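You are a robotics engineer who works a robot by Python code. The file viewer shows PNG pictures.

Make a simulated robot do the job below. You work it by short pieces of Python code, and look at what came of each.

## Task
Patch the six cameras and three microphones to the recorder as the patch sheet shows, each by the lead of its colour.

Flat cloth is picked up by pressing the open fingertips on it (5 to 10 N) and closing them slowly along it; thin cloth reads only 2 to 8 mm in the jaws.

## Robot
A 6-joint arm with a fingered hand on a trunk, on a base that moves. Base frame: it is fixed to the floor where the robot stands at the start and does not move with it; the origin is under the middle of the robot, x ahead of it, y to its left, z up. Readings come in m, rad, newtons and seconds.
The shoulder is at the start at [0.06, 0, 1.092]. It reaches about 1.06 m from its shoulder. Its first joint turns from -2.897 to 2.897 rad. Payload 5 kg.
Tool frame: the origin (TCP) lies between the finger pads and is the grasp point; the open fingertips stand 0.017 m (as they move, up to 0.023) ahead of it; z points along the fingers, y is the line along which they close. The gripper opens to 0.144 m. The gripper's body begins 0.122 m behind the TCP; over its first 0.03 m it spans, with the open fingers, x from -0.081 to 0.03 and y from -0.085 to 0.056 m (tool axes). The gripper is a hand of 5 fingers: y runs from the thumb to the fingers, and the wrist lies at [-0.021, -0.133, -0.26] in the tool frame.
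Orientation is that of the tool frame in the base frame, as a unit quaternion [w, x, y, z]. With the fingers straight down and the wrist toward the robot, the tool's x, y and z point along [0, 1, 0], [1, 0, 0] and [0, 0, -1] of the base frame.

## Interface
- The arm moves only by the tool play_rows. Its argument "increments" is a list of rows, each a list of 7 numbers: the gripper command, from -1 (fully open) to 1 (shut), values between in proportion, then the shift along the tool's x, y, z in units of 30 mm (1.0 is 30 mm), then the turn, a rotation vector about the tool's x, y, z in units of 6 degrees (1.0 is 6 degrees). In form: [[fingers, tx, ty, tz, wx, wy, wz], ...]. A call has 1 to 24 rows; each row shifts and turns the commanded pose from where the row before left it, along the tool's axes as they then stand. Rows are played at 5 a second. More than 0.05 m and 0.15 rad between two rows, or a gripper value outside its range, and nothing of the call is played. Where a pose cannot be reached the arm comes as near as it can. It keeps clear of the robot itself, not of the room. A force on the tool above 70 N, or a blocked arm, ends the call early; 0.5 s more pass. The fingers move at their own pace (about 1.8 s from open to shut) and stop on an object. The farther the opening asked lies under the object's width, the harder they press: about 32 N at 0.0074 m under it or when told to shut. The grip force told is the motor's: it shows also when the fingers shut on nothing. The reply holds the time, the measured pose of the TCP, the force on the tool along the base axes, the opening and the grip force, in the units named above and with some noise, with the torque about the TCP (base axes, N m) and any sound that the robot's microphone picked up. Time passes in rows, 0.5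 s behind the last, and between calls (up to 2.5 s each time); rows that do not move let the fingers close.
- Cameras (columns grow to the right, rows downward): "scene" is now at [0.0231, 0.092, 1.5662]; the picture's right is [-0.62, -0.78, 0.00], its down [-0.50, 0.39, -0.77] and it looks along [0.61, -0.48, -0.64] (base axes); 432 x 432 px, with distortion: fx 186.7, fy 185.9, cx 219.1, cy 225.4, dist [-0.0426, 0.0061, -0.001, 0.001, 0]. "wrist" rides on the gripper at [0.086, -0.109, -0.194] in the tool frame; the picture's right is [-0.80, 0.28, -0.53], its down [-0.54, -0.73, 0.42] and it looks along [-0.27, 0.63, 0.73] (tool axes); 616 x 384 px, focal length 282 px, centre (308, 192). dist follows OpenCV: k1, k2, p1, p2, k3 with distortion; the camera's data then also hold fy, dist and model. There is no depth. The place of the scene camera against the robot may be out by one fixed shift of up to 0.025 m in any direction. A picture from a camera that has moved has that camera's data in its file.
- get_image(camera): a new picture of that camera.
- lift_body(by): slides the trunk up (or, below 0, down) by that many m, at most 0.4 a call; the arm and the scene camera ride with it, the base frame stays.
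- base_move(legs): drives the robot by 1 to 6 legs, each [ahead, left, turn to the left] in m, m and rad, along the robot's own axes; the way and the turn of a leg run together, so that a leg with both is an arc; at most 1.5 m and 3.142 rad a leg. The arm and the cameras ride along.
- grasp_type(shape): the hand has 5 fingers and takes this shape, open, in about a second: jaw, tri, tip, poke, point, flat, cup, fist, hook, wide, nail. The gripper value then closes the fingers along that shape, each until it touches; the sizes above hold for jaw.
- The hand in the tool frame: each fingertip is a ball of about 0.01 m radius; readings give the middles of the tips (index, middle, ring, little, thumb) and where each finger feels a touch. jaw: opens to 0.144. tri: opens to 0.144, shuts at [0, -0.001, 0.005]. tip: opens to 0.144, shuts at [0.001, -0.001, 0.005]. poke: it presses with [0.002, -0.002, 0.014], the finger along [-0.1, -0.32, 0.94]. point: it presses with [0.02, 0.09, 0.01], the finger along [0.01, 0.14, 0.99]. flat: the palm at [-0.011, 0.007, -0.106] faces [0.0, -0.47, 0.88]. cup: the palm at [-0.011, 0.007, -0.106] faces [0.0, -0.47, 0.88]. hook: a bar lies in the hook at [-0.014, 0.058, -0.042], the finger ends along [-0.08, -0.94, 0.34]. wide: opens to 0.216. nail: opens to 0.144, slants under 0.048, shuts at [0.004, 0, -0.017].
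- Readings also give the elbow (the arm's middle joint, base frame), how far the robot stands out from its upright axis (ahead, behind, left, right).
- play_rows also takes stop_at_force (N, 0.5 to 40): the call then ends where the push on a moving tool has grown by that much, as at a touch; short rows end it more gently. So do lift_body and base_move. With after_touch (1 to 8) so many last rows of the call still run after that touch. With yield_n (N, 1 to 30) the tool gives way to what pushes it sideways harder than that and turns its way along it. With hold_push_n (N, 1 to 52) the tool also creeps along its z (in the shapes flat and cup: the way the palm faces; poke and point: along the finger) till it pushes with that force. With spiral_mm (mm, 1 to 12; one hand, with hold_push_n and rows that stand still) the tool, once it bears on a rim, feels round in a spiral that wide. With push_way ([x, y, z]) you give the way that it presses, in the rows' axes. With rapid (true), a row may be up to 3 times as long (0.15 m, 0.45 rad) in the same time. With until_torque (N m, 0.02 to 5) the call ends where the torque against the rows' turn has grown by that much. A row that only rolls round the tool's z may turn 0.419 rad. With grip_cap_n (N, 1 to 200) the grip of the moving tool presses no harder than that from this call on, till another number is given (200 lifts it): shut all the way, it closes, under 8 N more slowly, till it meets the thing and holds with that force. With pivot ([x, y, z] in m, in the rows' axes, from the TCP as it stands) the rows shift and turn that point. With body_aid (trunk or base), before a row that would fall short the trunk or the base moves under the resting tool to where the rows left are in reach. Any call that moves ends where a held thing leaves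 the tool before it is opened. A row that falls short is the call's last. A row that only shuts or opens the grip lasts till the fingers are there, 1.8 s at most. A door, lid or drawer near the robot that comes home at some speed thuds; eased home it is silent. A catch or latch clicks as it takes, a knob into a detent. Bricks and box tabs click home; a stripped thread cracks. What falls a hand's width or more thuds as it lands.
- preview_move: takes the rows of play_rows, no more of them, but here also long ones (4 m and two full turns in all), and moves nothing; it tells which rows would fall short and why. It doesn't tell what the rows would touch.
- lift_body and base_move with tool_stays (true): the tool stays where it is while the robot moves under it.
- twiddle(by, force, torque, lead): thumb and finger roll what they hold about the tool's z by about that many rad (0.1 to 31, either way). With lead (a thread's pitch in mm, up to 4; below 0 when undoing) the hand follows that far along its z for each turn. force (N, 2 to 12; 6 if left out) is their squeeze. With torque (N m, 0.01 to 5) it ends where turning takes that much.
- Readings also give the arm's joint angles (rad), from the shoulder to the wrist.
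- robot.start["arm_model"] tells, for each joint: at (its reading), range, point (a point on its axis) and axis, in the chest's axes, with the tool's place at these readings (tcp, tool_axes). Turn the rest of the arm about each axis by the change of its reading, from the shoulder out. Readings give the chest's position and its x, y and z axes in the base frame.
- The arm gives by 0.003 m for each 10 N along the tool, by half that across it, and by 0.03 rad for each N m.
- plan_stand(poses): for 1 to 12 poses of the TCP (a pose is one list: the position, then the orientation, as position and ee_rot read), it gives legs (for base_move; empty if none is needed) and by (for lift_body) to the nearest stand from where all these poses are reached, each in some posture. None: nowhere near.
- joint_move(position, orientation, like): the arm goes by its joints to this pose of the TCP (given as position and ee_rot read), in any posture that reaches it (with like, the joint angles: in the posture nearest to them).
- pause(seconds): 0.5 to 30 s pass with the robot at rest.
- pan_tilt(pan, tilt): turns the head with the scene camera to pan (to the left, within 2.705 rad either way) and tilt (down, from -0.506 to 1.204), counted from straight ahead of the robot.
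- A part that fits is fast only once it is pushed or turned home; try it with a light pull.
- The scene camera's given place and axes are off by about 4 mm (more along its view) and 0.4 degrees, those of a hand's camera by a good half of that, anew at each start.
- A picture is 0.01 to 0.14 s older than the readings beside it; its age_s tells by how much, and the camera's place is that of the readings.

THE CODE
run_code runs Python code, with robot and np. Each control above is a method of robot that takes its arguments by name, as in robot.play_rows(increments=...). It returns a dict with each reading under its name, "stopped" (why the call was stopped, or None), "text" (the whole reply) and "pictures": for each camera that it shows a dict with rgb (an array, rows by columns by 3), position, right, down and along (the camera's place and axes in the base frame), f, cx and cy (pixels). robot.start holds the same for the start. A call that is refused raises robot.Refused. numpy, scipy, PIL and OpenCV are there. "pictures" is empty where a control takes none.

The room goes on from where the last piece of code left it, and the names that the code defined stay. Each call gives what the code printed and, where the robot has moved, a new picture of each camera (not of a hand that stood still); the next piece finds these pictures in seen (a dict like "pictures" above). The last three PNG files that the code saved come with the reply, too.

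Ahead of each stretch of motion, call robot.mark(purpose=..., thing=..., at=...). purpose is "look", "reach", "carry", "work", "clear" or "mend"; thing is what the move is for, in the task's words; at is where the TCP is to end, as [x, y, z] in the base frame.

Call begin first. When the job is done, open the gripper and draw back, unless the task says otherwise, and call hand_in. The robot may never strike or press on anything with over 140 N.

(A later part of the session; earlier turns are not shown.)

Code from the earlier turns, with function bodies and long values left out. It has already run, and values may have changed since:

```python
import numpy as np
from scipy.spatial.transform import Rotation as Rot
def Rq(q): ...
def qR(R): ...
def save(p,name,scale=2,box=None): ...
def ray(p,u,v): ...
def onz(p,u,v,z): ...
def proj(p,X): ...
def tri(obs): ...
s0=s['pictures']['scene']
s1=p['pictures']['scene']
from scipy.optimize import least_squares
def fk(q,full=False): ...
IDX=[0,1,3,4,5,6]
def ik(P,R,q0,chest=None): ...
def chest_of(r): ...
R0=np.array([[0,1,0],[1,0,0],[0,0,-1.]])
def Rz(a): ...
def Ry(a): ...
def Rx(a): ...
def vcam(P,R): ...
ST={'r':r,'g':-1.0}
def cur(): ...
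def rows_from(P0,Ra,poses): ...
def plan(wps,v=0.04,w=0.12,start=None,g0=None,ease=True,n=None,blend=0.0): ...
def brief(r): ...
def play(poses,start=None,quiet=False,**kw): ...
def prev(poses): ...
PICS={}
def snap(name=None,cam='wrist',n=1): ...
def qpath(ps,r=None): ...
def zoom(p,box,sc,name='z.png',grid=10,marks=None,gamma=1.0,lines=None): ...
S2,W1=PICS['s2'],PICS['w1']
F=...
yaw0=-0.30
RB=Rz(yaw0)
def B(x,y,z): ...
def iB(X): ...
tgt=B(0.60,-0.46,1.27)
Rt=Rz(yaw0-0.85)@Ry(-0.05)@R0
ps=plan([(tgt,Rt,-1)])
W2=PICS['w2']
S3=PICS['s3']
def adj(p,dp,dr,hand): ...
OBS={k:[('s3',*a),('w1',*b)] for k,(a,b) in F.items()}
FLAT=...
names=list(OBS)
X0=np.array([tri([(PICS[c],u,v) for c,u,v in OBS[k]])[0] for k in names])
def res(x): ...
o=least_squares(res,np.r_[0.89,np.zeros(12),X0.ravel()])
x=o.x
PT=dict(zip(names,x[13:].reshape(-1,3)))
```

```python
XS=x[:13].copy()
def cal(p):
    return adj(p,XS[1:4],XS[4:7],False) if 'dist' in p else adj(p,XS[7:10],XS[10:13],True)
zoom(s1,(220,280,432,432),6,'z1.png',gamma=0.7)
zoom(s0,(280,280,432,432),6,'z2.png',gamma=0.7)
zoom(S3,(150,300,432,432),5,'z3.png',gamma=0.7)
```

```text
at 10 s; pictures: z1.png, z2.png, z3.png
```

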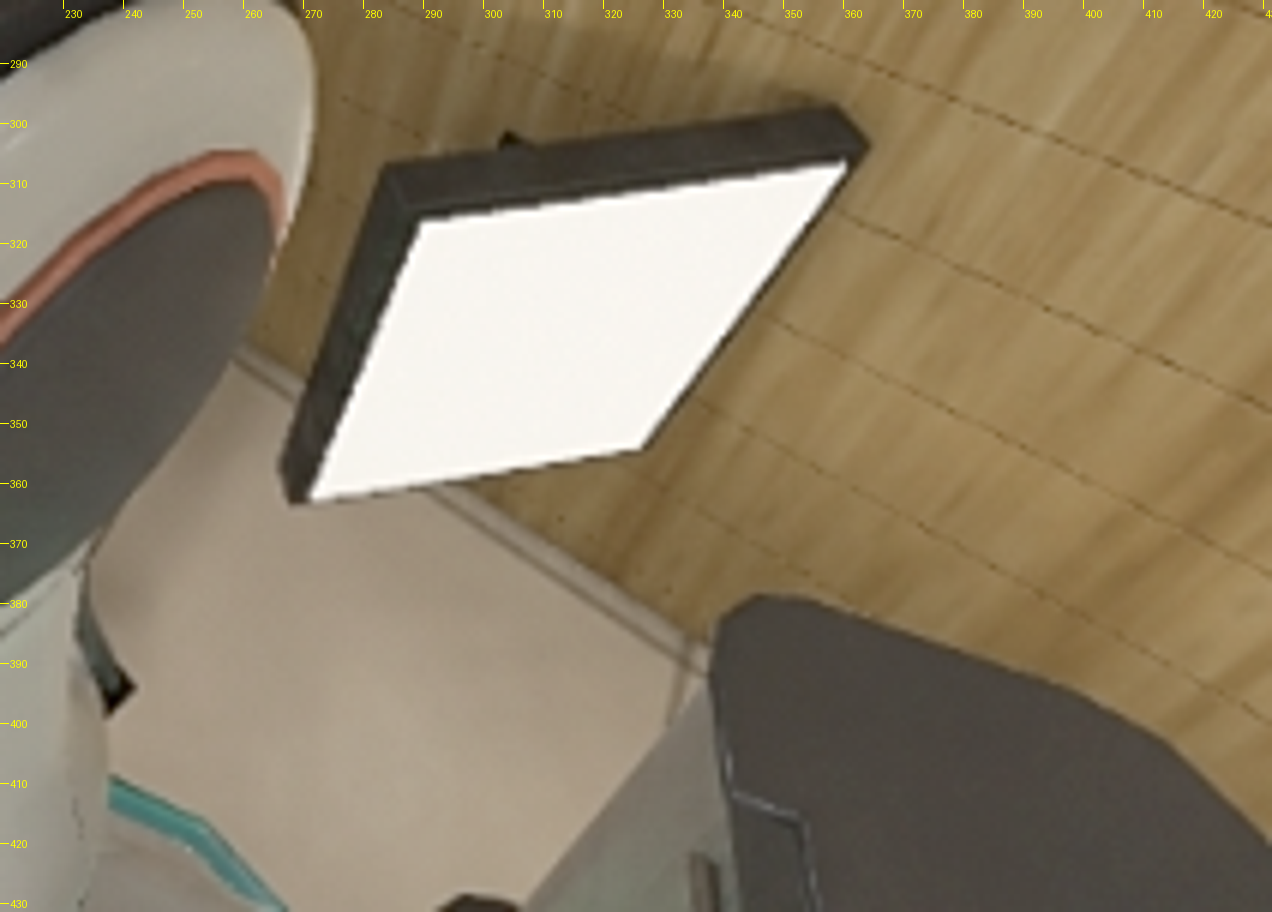

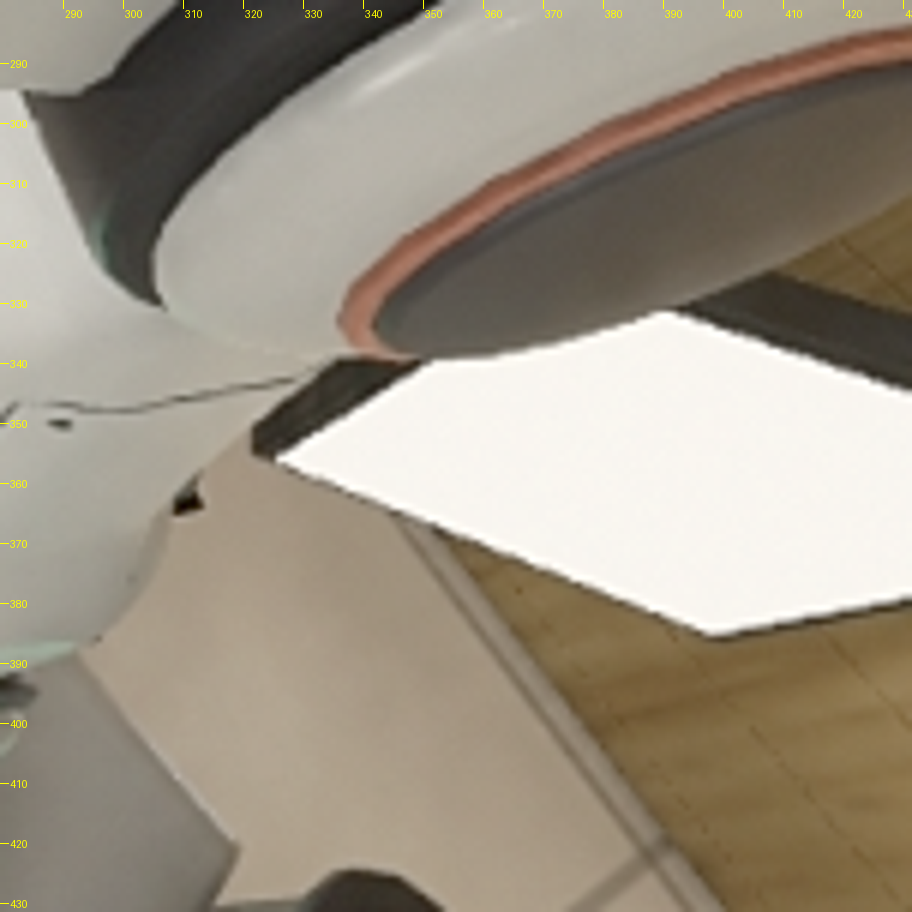

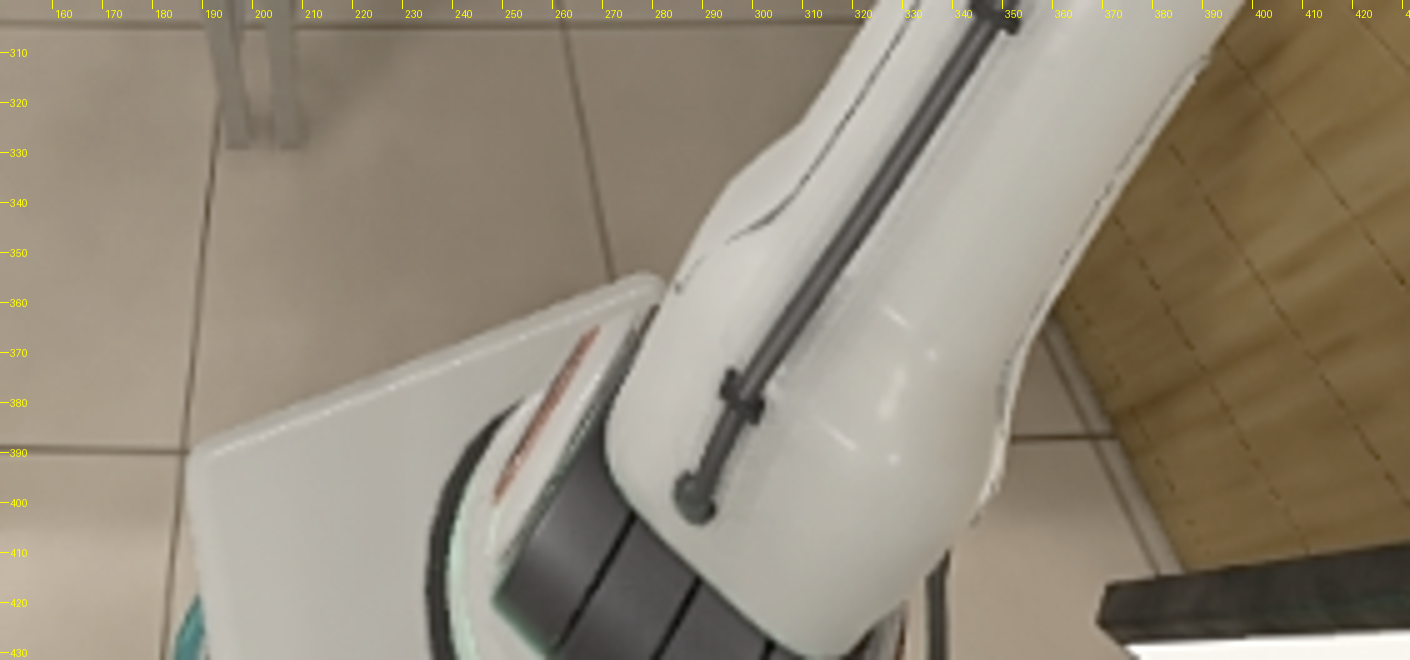

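```python
c0,c1,c3=cal(s0),cal(s1),cal(S3)
for obs in [[(c1,270.8,362.8),(c0,325,356.2),(c3,374,428.5)],[(c1,326.3,354),(c0,398.7,385.2)]]:
    X,e=tri(obs);print(np.round(iB(X),3),e)
print('wall foot',[np.round(iB(onz(c3,*uv,0)),3) for uv in [(358,366),(380,412)]])
for z in (0.85,0.9): print('deck',[np.round(onz(c3,*uv,z),3) for uv in [(187,390),(281,354)]],np.round(onz(c0,319,420,z),3))
for uv in [(289,316),(361,306)]:
    d=ray(c1,*uv);print([np.round(iB(c1['position']+d*t),2) for t in (0.8,0.9,1.0,1.1)])
print('legs',[np.round(iB(onz(c3,*uv,0)),3) for uv in [(197,329),(207,329),(338,327)]])
```

```text
[ 0.068 -0.597  0.272] [array([0. , 0.1]), array([ 0., -0.]), array([ 0., -0.])]
[-0.191 -0.831  0.318] [array([-0.1, -0.1]), array([0.1, 0.2])]
wall foot [array([ 0.391, -0.837,  0.   ]), array([ 0.15 , -0.836,  0.   ])]
deck [array([0.193, 0.189, 0.85 ]), array([ 0.193, -0.125,  0.85 ])] [-0.117 -0.122  0.85 ]
deck [array([0.183, 0.185, 0.9  ]), array([ 0.182, -0.106,  0.9  ])] [-0.107 -0.106  0.9  ]
[array([ 0.03, -0.44,  0.95]), array([ 0.04, -0.5 ,  0.87]), array([ 0.05, -0.57,  0.8 ]), array([ 0.05, -0.63,  0.72])]
[array([-0.16, -0.54,  1.05]), array([-0.17, -0.61,  0.99]), array([-0.19, -0.69,  0.92]), array([-0.2 , -0.76,  0.86])]
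legs [array([0.667, 0.316, 0.   ]), array([0.667, 0.236, 0.   ]), array([ 0.664, -0.828,  0.   ])]
at 10 s; pictures: none, as the robot has not moved
```

```python
H=0.862
def chest_at(xb,yb,z=1.091,hd=0.0): return (np.r_[B(xb,yb,0)[:2],z],Rz(hd))
rng=np.random.default_rng(0)
def ik_all(P,R,chest,n=14):
    sols=[]
    for i in range(n):
        q0=np.array([rng.uniform(-1.2,1.2),rng.uniform(0,1),0,rng.uniform(0.6,1.8),rng.uniform(-2.5,2.5),rng.uniform(-2.5,2.5),rng.uniform(-2.8,2.8)])
        q,e=ik(P,R,q0,chest)
        if e<1e-4 and not any(np.abs(q-s_).max()<0.02 for s_ in sols): sols.append(q)
    return sols
def Rplug(az,th):
    """plug (tool +x side) heads along az in the bench frame, hand tilted back by th"""
    Rb=np.array([[1,0,0],[0,-1,0],[0,0,-1.]])
    return RB@Rz(az)@Ry(-th)@Rb
nS=np.array([0.877,0,-0.48]);dS=np.array([-0.48,0,-0.877])
def Rsheet(rho,back=0):
    z=np.cos(rho)*dS+np.sin(rho)*np.array([0,1.,0]);y=nS/np.linalg.norm(nS);z=z/np.linalg.norm(z)
    return RB@Ry(-back)@np.stack([np.cross(y,z),y,z],1)
G=np.array([0.821,-0.275,1.13])+0.03*dS
np.set_printoptions(suppress=True,linewidth=170)
for base in [(0.30,0.0),(0.34,-0.15)]:
  for zc in (1.091,1.175):
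    ch=chest_at(*base,zc)
    for rho in (-0.8,-0.4,0,0.4,0.8):
        a=ik_all(B(*G),Rsheet(rho),ch,8);b=ik_all(B(*(G+[0.255,0.19,0.21])),Rsheet(rho),ch,8)
        print(base,zc,rho,[np.round(q[IDX],1).tolist() for q in a],'||',[np.round(q[IDX],1).tolist() for q in b])
```

```text
(0.3, 0.0) 1.091 -0.8 [[0.6, 0.0, 1.9, -1.0, 1.0, -0.6]] || []
(0.3, 0.0) 1.091 -0.4 [[0.7, 0.1, 1.6, -0.6, 1.3, -0.9]] || []
(0.3, 0.0) 1.091 0 [[0.9, 0.3, 1.4, -2.6, -1.6, 3.0], [0.9, 0.3, 1.4, -0.4, 1.6, -1.1]] || []
(0.3, 0.0) 1.091 0.4 [[1.0, 0.5, 1.2, -0.2, 1.8, -1.1]] || []
(0.3, 0.0) 1.091 0.8 [[1.2, 0.6, 1.2, -0.1, 2.1, -1.2]] || []
(0.3, 0.0) 1.175 -0.8 [[0.6, 0.1, 2.0, -1.0, 0.8, -0.4]] || []
(0.3, 0.0) 1.175 -0.4 [[0.7, 0.2, 1.8, -0.5, 1.0, -0.8]] || []
(0.3, 0.0) 1.175 0 [[0.9, 0.3, 1.6, -0.3, 1.3, -1.0]] || []
(0.3, 0.0) 1.175 0.4 [[1.0, 0.5, 1.4, -2.3, -1.6, 3.0], [1.0, 0.5, 1.4, -0.1, 1.6, -1.1]] || []
(0.3, 0.0) 1.175 0.8 [[1.2, 0.7, 1.3, 0.0, 1.9, -1.1]] || []
(0.34, -0.15) 1.091 -0.8 [[0.2, -0.1, 2.1, -1.1, 1.3, -0.4], [0.2, -0.1, 2.1, 2.8, -1.3, -2.8]] || []
(0.34, -0.15) 1.091 -0.4 [[0.4, -0.1, 1.9, -0.7, 1.3, -0.6]] || []
(0.34, -0.15) 1.091 0 [[0.7, -0.0, 1.8, -0.4, 1.4, -0.8]] || []
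(0.34, -0.15) 1.091 0.4 [[0.9, 0.1, 1.7, -0.1, 1.6, -0.9]] || []
(0.34, -0.15) 1.091 0.8 [[1.0, 0.2, 1.7, 0.1, 1.8, -1.0]] || []
(0.34, -0.15) 1.175 -0.8 [[0.2, -0.0, 2.2, -1.1, 1.1, -0.2], [0.2, -0.0, 2.2, 2.6, -1.1, -2.7]] || []
(0.34, -0.15) 1.175 -0.4 [[0.4, -0.0, 2.1, -0.7, 1.1, -0.5]] || []
(0.34, -0.15) 1.175 0 [[0.7, 0.0, 1.9, -0.3, 1.2, -0.7]] || []
(0.34, -0.15) 1.175 0.4 [[0.9, 0.2, 1.9, 0.0, 1.4, -0.9]] || []
(0.34, -0.15) 1.175 0.8 [[1.0, 0.3, 1.8, 0.2, 1.6, -1.0]] || [[0.5, 0.6, 0.8, -1.9, -1.9, -2.3], [0.5, 0.6, 0.8, 0.1, 1.9, -0.4]]
at 10 s; pictures: none, as the robot has not moved
```

```python
ch=chest_at(0.385,-0.15,1.171,yaw0)
for rho in (0,0.3,0.6):
  for back in (0,0.2):
    a=ik_all(B(*G),Rsheet(rho),ch,6);b=ik_all(B(*(G+[0.255,0.19,0.225])),Rsheet(rho,back),ch,8)
    print(rho,back,[np.round(q[IDX],2).tolist() for q in a],'||',[np.round(q[IDX],2).tolist() for q in b])
Rg=Rsheet(0.6);Ppre=B(*(G-0.15*dS))
print(np.round(iB(Ppre),3),np.round(RB.T@Rg,2))
c=vcam(Ppre,Rg);print(np.round(iB(c['position']),3))
for k in [(0.9,-0.05,H),(0.9,-0.25,H),(0.9,-0.5,H),(1.17,-0.3,H),(1.17,0.1,H),(0.82,-0.275,1.13),(0.82,-0.06,1.13),(0.82,-0.49,1.13)]: print(k,np.round(proj(c,B(*k))[0]))
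print([np.round(q[IDX],2).tolist() for q in ik_all(Ppre,Rg,ch,6)])
```

```text
0 0 [[0.37, -0.09, 2.08, -0.27, 1.2, -0.73]] || []
0 0.2 [[0.37, -0.09, 2.08, -0.27, 1.2, -0.73]] || [[-0.08, 0.42, 0.9, -0.58, 1.78, -0.47]]
0.3 0 [[0.55, -0.0, 2.03, -2.45, -1.32, 2.99], [0.55, -0.0, 2.03, -0.05, 1.32, -0.9]] || [[0.05, 0.64, 0.58, -0.52, 2.18, -0.59], [0.05, 0.64, 0.58, -2.13, -2.18, -2.2]]
0.3 0.2 [[0.55, -0.0, 2.03, -0.05, 1.32, -0.9], [0.55, -0.0, 2.03, -2.45, -1.32, 2.99]] || [[0.05, 0.37, 1.01, -0.25, 1.69, -0.42], [0.05, 0.37, 1.01, -2.37, -1.69, -2.54]]
0.6 0 [[0.7, 0.1, 2.0, 0.11, 1.47, -1.02], [0.7, 0.1, 2.0, -2.18, -1.47, 2.97]] || [[0.16, 0.51, 0.88, -0.13, 1.94, -0.41], [0.16, 0.51, 0.88, -2.01, -1.94, -2.29]]
0.6 0.2 [[0.7, 0.1, 2.0, 0.11, 1.47, -1.02], [0.7, 0.1, 2.0, -2.18, -1.47, 2.97]] || [[0.18, 0.33, 1.17, 0.08, 1.59, -0.41], [0.18, 0.33, 1.17, -2.12, -1.59, -2.61]]
[ 0.879 -0.275  1.235] [[ 0.27  0.88 -0.4 ]
 [ 0.83 -0.    0.56]
 [ 0.5  -0.48 -0.72]]
[ 0.884 -0.314  1.471]
(0.9, -0.05, 0.862) [237. 222.]
(0.9, -0.25, 0.862) [323. 243.]
(0.9, -0.5, 0.862) [446. 274.]
(1.17, -0.3, 0.862) [372. 132.]
(1.17, 0.1, 0.862) [215. 105.]
(0.82, -0.275, 1.13) [305. 305.]
(0.82, -0.06, 1.13) [147. 257.]
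(0.82, -0.49, 1.13) [511. 366.]
[[0.61, 0.16, 1.6, -0.05, 1.8, -0.91], [0.61, 0.16, 1.6, -2.06, -1.8, -2.92]]
at 10 s; pictures: none, as the robot has not moved
```

```python
Ppre_b=G-0.17*dS
stand=np.array([0.385,-0.15,0])
r=ST['r'];rx,ry,rh=r['robot x, y, heading']
Prel=Rz(rh)@(Ppre_b-stand)+[rx,ry,0];Rrel=Rz(rh)@RB.T@Rg
robot.mark(purpose="reach",thing="the patch sheet (it stands before the sockets)",at=list(B(*Ppre_b)))
ST['r']=robot.lift_body(by=0.08);brief(ST['r'])
ps=plan([(Prel,Rrel,-0.1)])
print(np.round(qpath(ps)[::3],2));o=prev(ps)
if 'every row' in o['text']:
    play(ps)
print(ST['r']['text'])
```

```text
t:12.0 | position:[0.436, -0.6165, 1.3483] | ee_rot:[0.024, 0.978, 0.209, 0.006] | ft_force:[-0.2, -0.1, 0.5] | ft_torque:[-0.01, -0.01, 0.01] | opening:0.1438 | finger_force:0.0 | joint angles:[1.028, 0.422, 0.0, 0.937, -0.445, 1.286, -0.222] | stopped: None
[[ 1.02  0.39  0.    0.98 -0.42  1.3  -0.25  0.  ]
 [ 0.97  0.27  0.    1.15 -0.32  1.43 -0.45  0.  ]
 [ 0.89  0.2   0.    1.29 -0.24  1.59 -0.62  0.  ]
 [ 0.79  0.16  0.    1.41 -0.18  1.72 -0.75  0.  ]
 [ 0.65  0.16  0.    1.51 -0.1   1.82 -0.85  0.  ]]
every row is in reach
fingertips at the last pose, as now bent (base frame): [[0.579, -0.11, 1.216], [0.573, -0.13, 1.203], [0.57, -0.153, 1.195], [0.572, -0.186, 1.205], [0.433, -0.119, 1.292]]
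t:16.2 | position:[0.5088, -0.1212, 1.2558] | ee_rot:[-0.369, 0.708, 0.602, 0.038] | ft_force:[-0.2, 0.6, -0.6] | ft_torque:[-0.02, -0.02, -0.04] | opening:0.0782 | finger_force:0.1 | joint angles:[0.592, 0.176, 0.0, 1.529, -0.066, 1.847, -0.887] | stopped: None
    joints allow a turn about the tool's z of : [1.571, -1.222]
t: 16.2
position: [0.5088, -0.1212, 1.2558]
ee_rot: [-0.369, 0.708, 0.602, 0.038]
ft_force: [-0.2, 0.6, -0.6]
ft_torque: [-0.02, -0.02, -0.04]
opening: 0.0782
finger_force: 0.1
shape: jaw
fingertips: [[0.0079, 0.0503, 0.0042], [-0.0158, 0.049, 0.0062], [-0.0392, 0.0501, -0.0004], [-0.0596, 0.0526, -0.0167], [-0.0003, -0.0502, 0.0041]]
joint angles: [0.592, 0.176, 0.0, 1.529, -0.066, 1.847, -0.887]
elbow: [0.1428, -0.0563, 1.5124]
joints allow a turn about the tool's z of: [1.571, -1.222]
trunk travel left (down, up): [-0.581, 0.009]
robot x, y, heading: [0.0028, 0.0038, 0.001]
stands out: [0.611, 0.319, 0.319, 0.349]
chest position: [0.0005, 0.0003, 1.1707]
chest axes: [[1.0, 0.0, -0.0008], [0.0, 1.0, 0.0003], [0.0008, -0.0003, 1.0]]
head pan, tilt: [-0.302, 0.649]
at 16 s; pictures: scene, wrist
```

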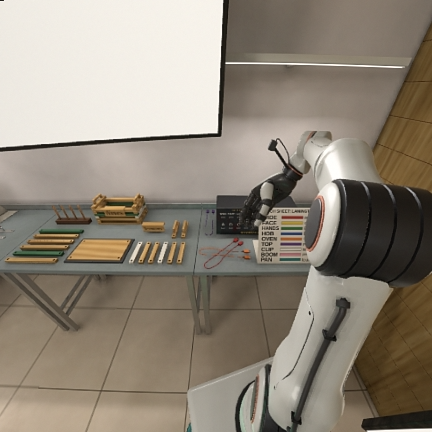

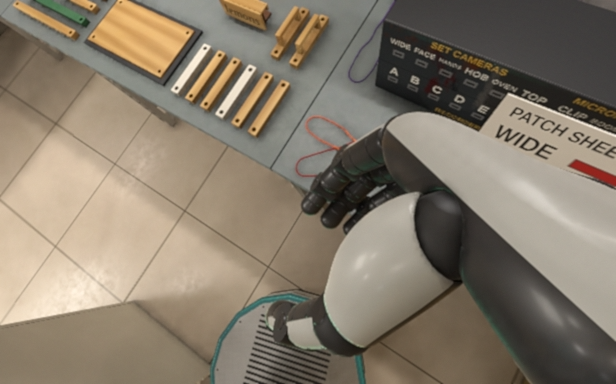

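```python
def drive(xb,yb,hd=None,**kw):
    rx,ry,rh=ST['r']['robot x, y, heading'];hd=yaw0 if hd is None else hd
    th=hd-rh;d=Rz(-rh-th/2)@(B(xb,yb,0)-[rx,ry,0])/np.sinc(th/2/np.pi)
    r=robot.base_move(legs=[[float(d[0]),float(d[1]),float(th)]],**kw);ST['r']=r;brief(r)
    rx,ry,rh=r['robot x, y, heading'];print('base in bench frame',np.round(iB([rx,ry,0])[:2],3),rh,'tcp',np.round(iB(r['position']),4));return r
PICS['w3']=seen['wrist']
drive(0.38,-0.15)
ST['r']=robot.pan_tilt(pan=0.0,tilt=0.9)
save(snap('w4',n=4),'w.png',3);save(snap('s4','scene',n=4),'s.png',3)
```

```text
t:18.8 | position:[0.7579, -0.5261, 1.2555] | ee_rot:[-0.359, 0.791, 0.486, 0.093] | ft_force:[0.4, 0.3, 0.4] | ft_torque:[-0.02, -0.04, 0.0] | opening:0.0783 | finger_force:0.1 | joint angles:[0.592, 0.175, 0.0, 1.529, -0.068, 1.848, -0.887] | stopped: None
base in bench frame [ 0.373 -0.152] -0.31 tcp [ 0.8795 -0.2786  1.2555]
at 20 s; pictures: scene, wrist, w.png, s.png
```

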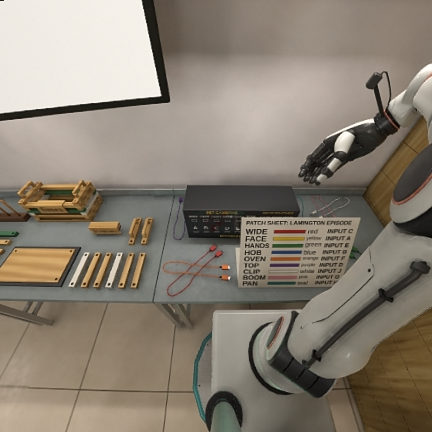

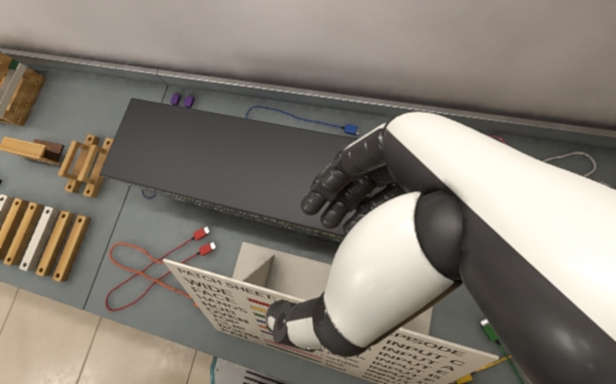

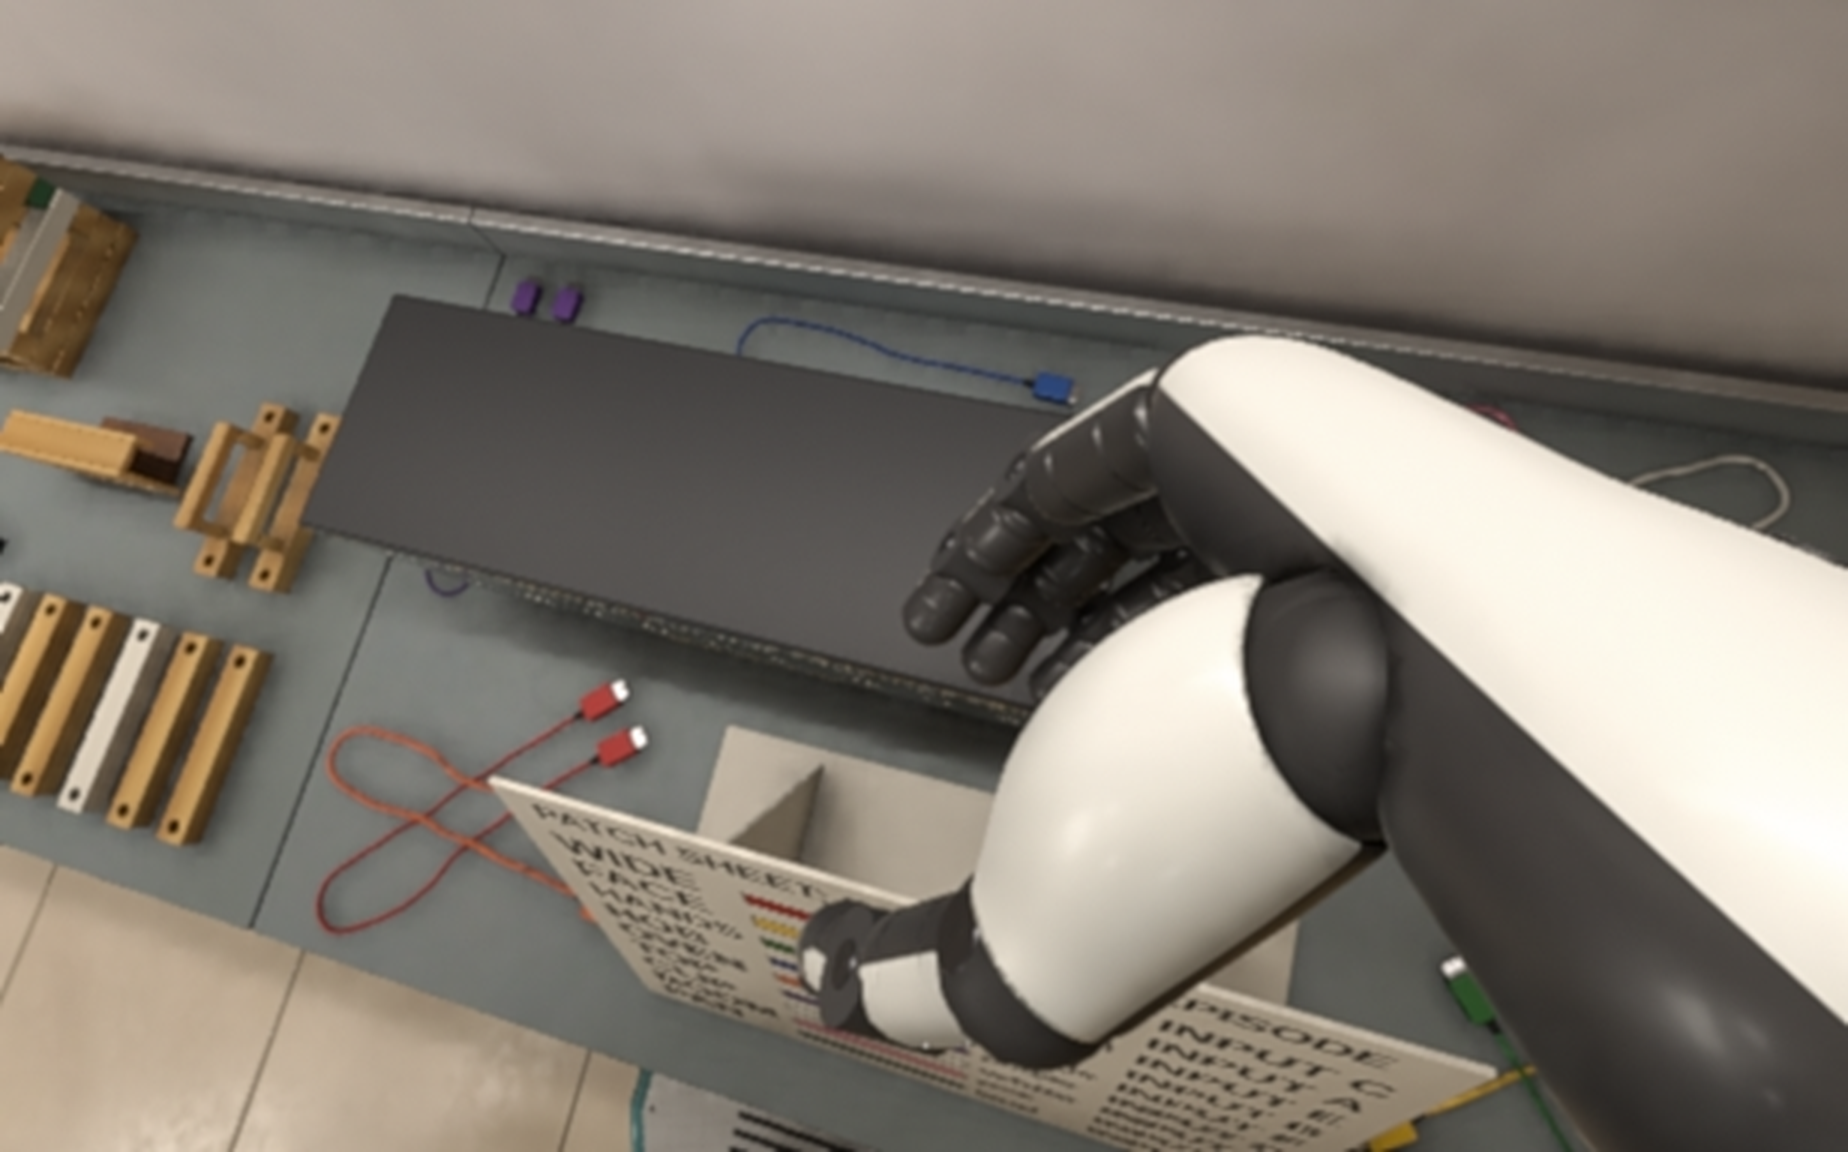

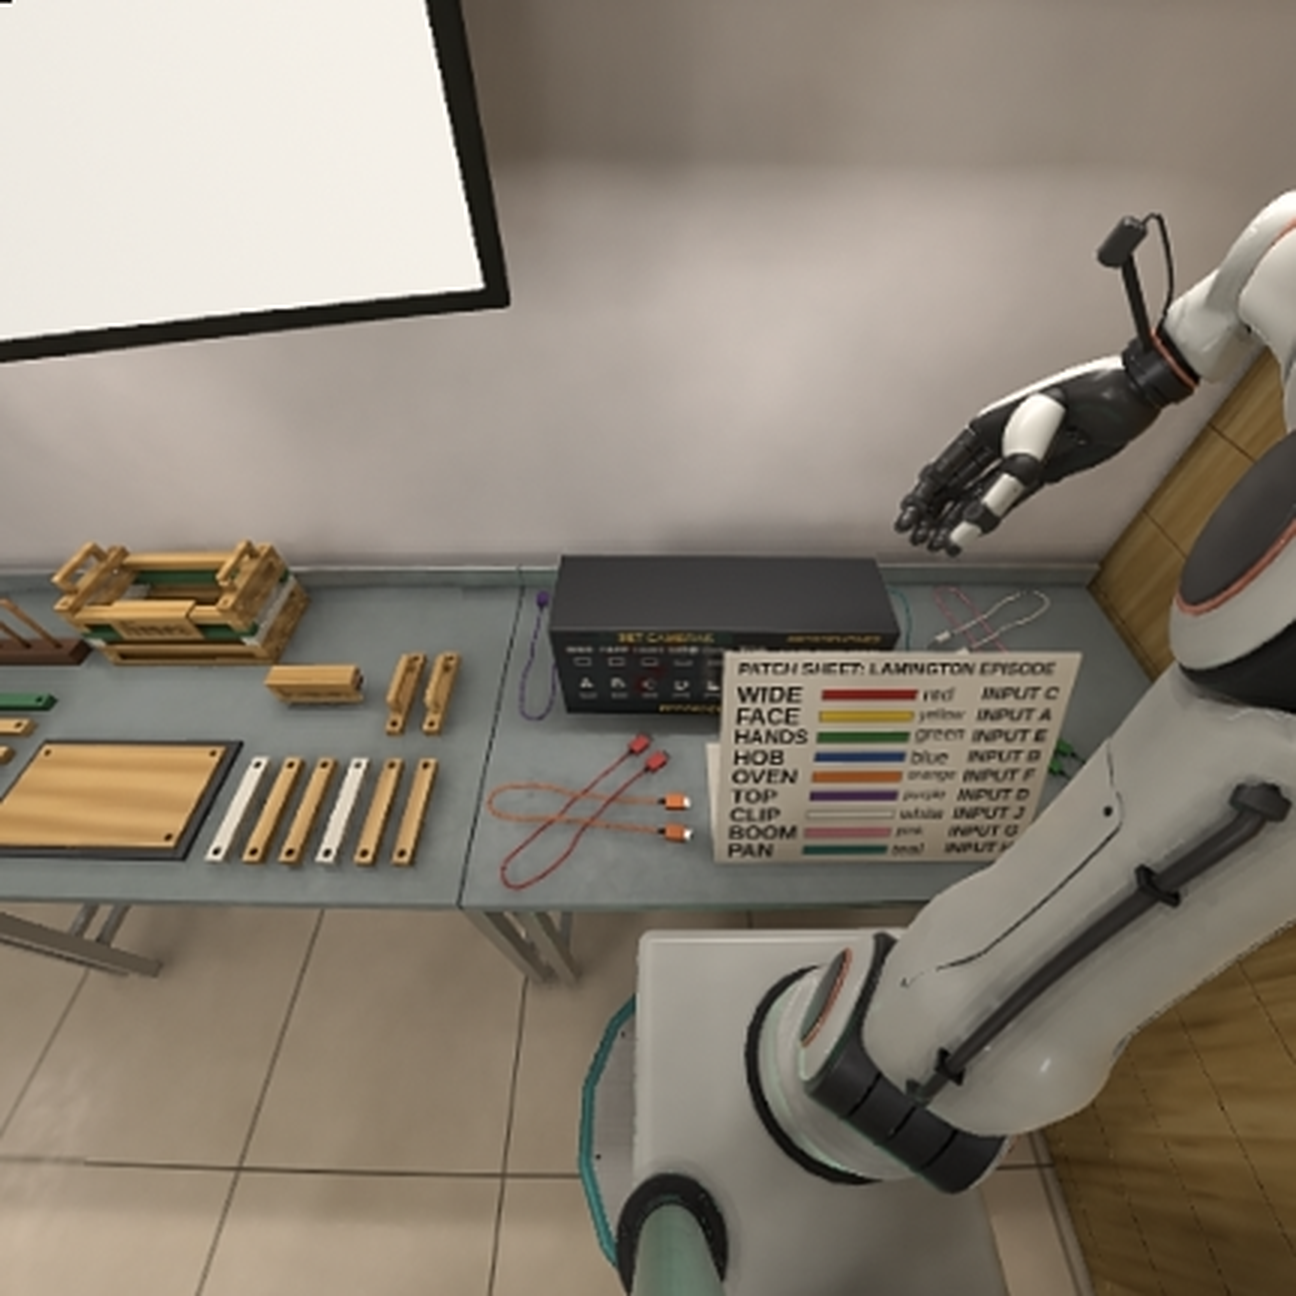

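```python
W3,W4,S4=PICS['w3'],PICS['w4'],PICS['s4']
zoom(W4,(90,70,370,290),6,'z1.png',gamma=0.8)
zoom(W3,(340,0,616,170),6,'z2.png',gamma=0.8)
zoom(S4,(150,175,380,310),8,'z3.png',gamma=0.8)
```

```text
at 20 s; pictures: z1.png, z2.png, z3.png
```

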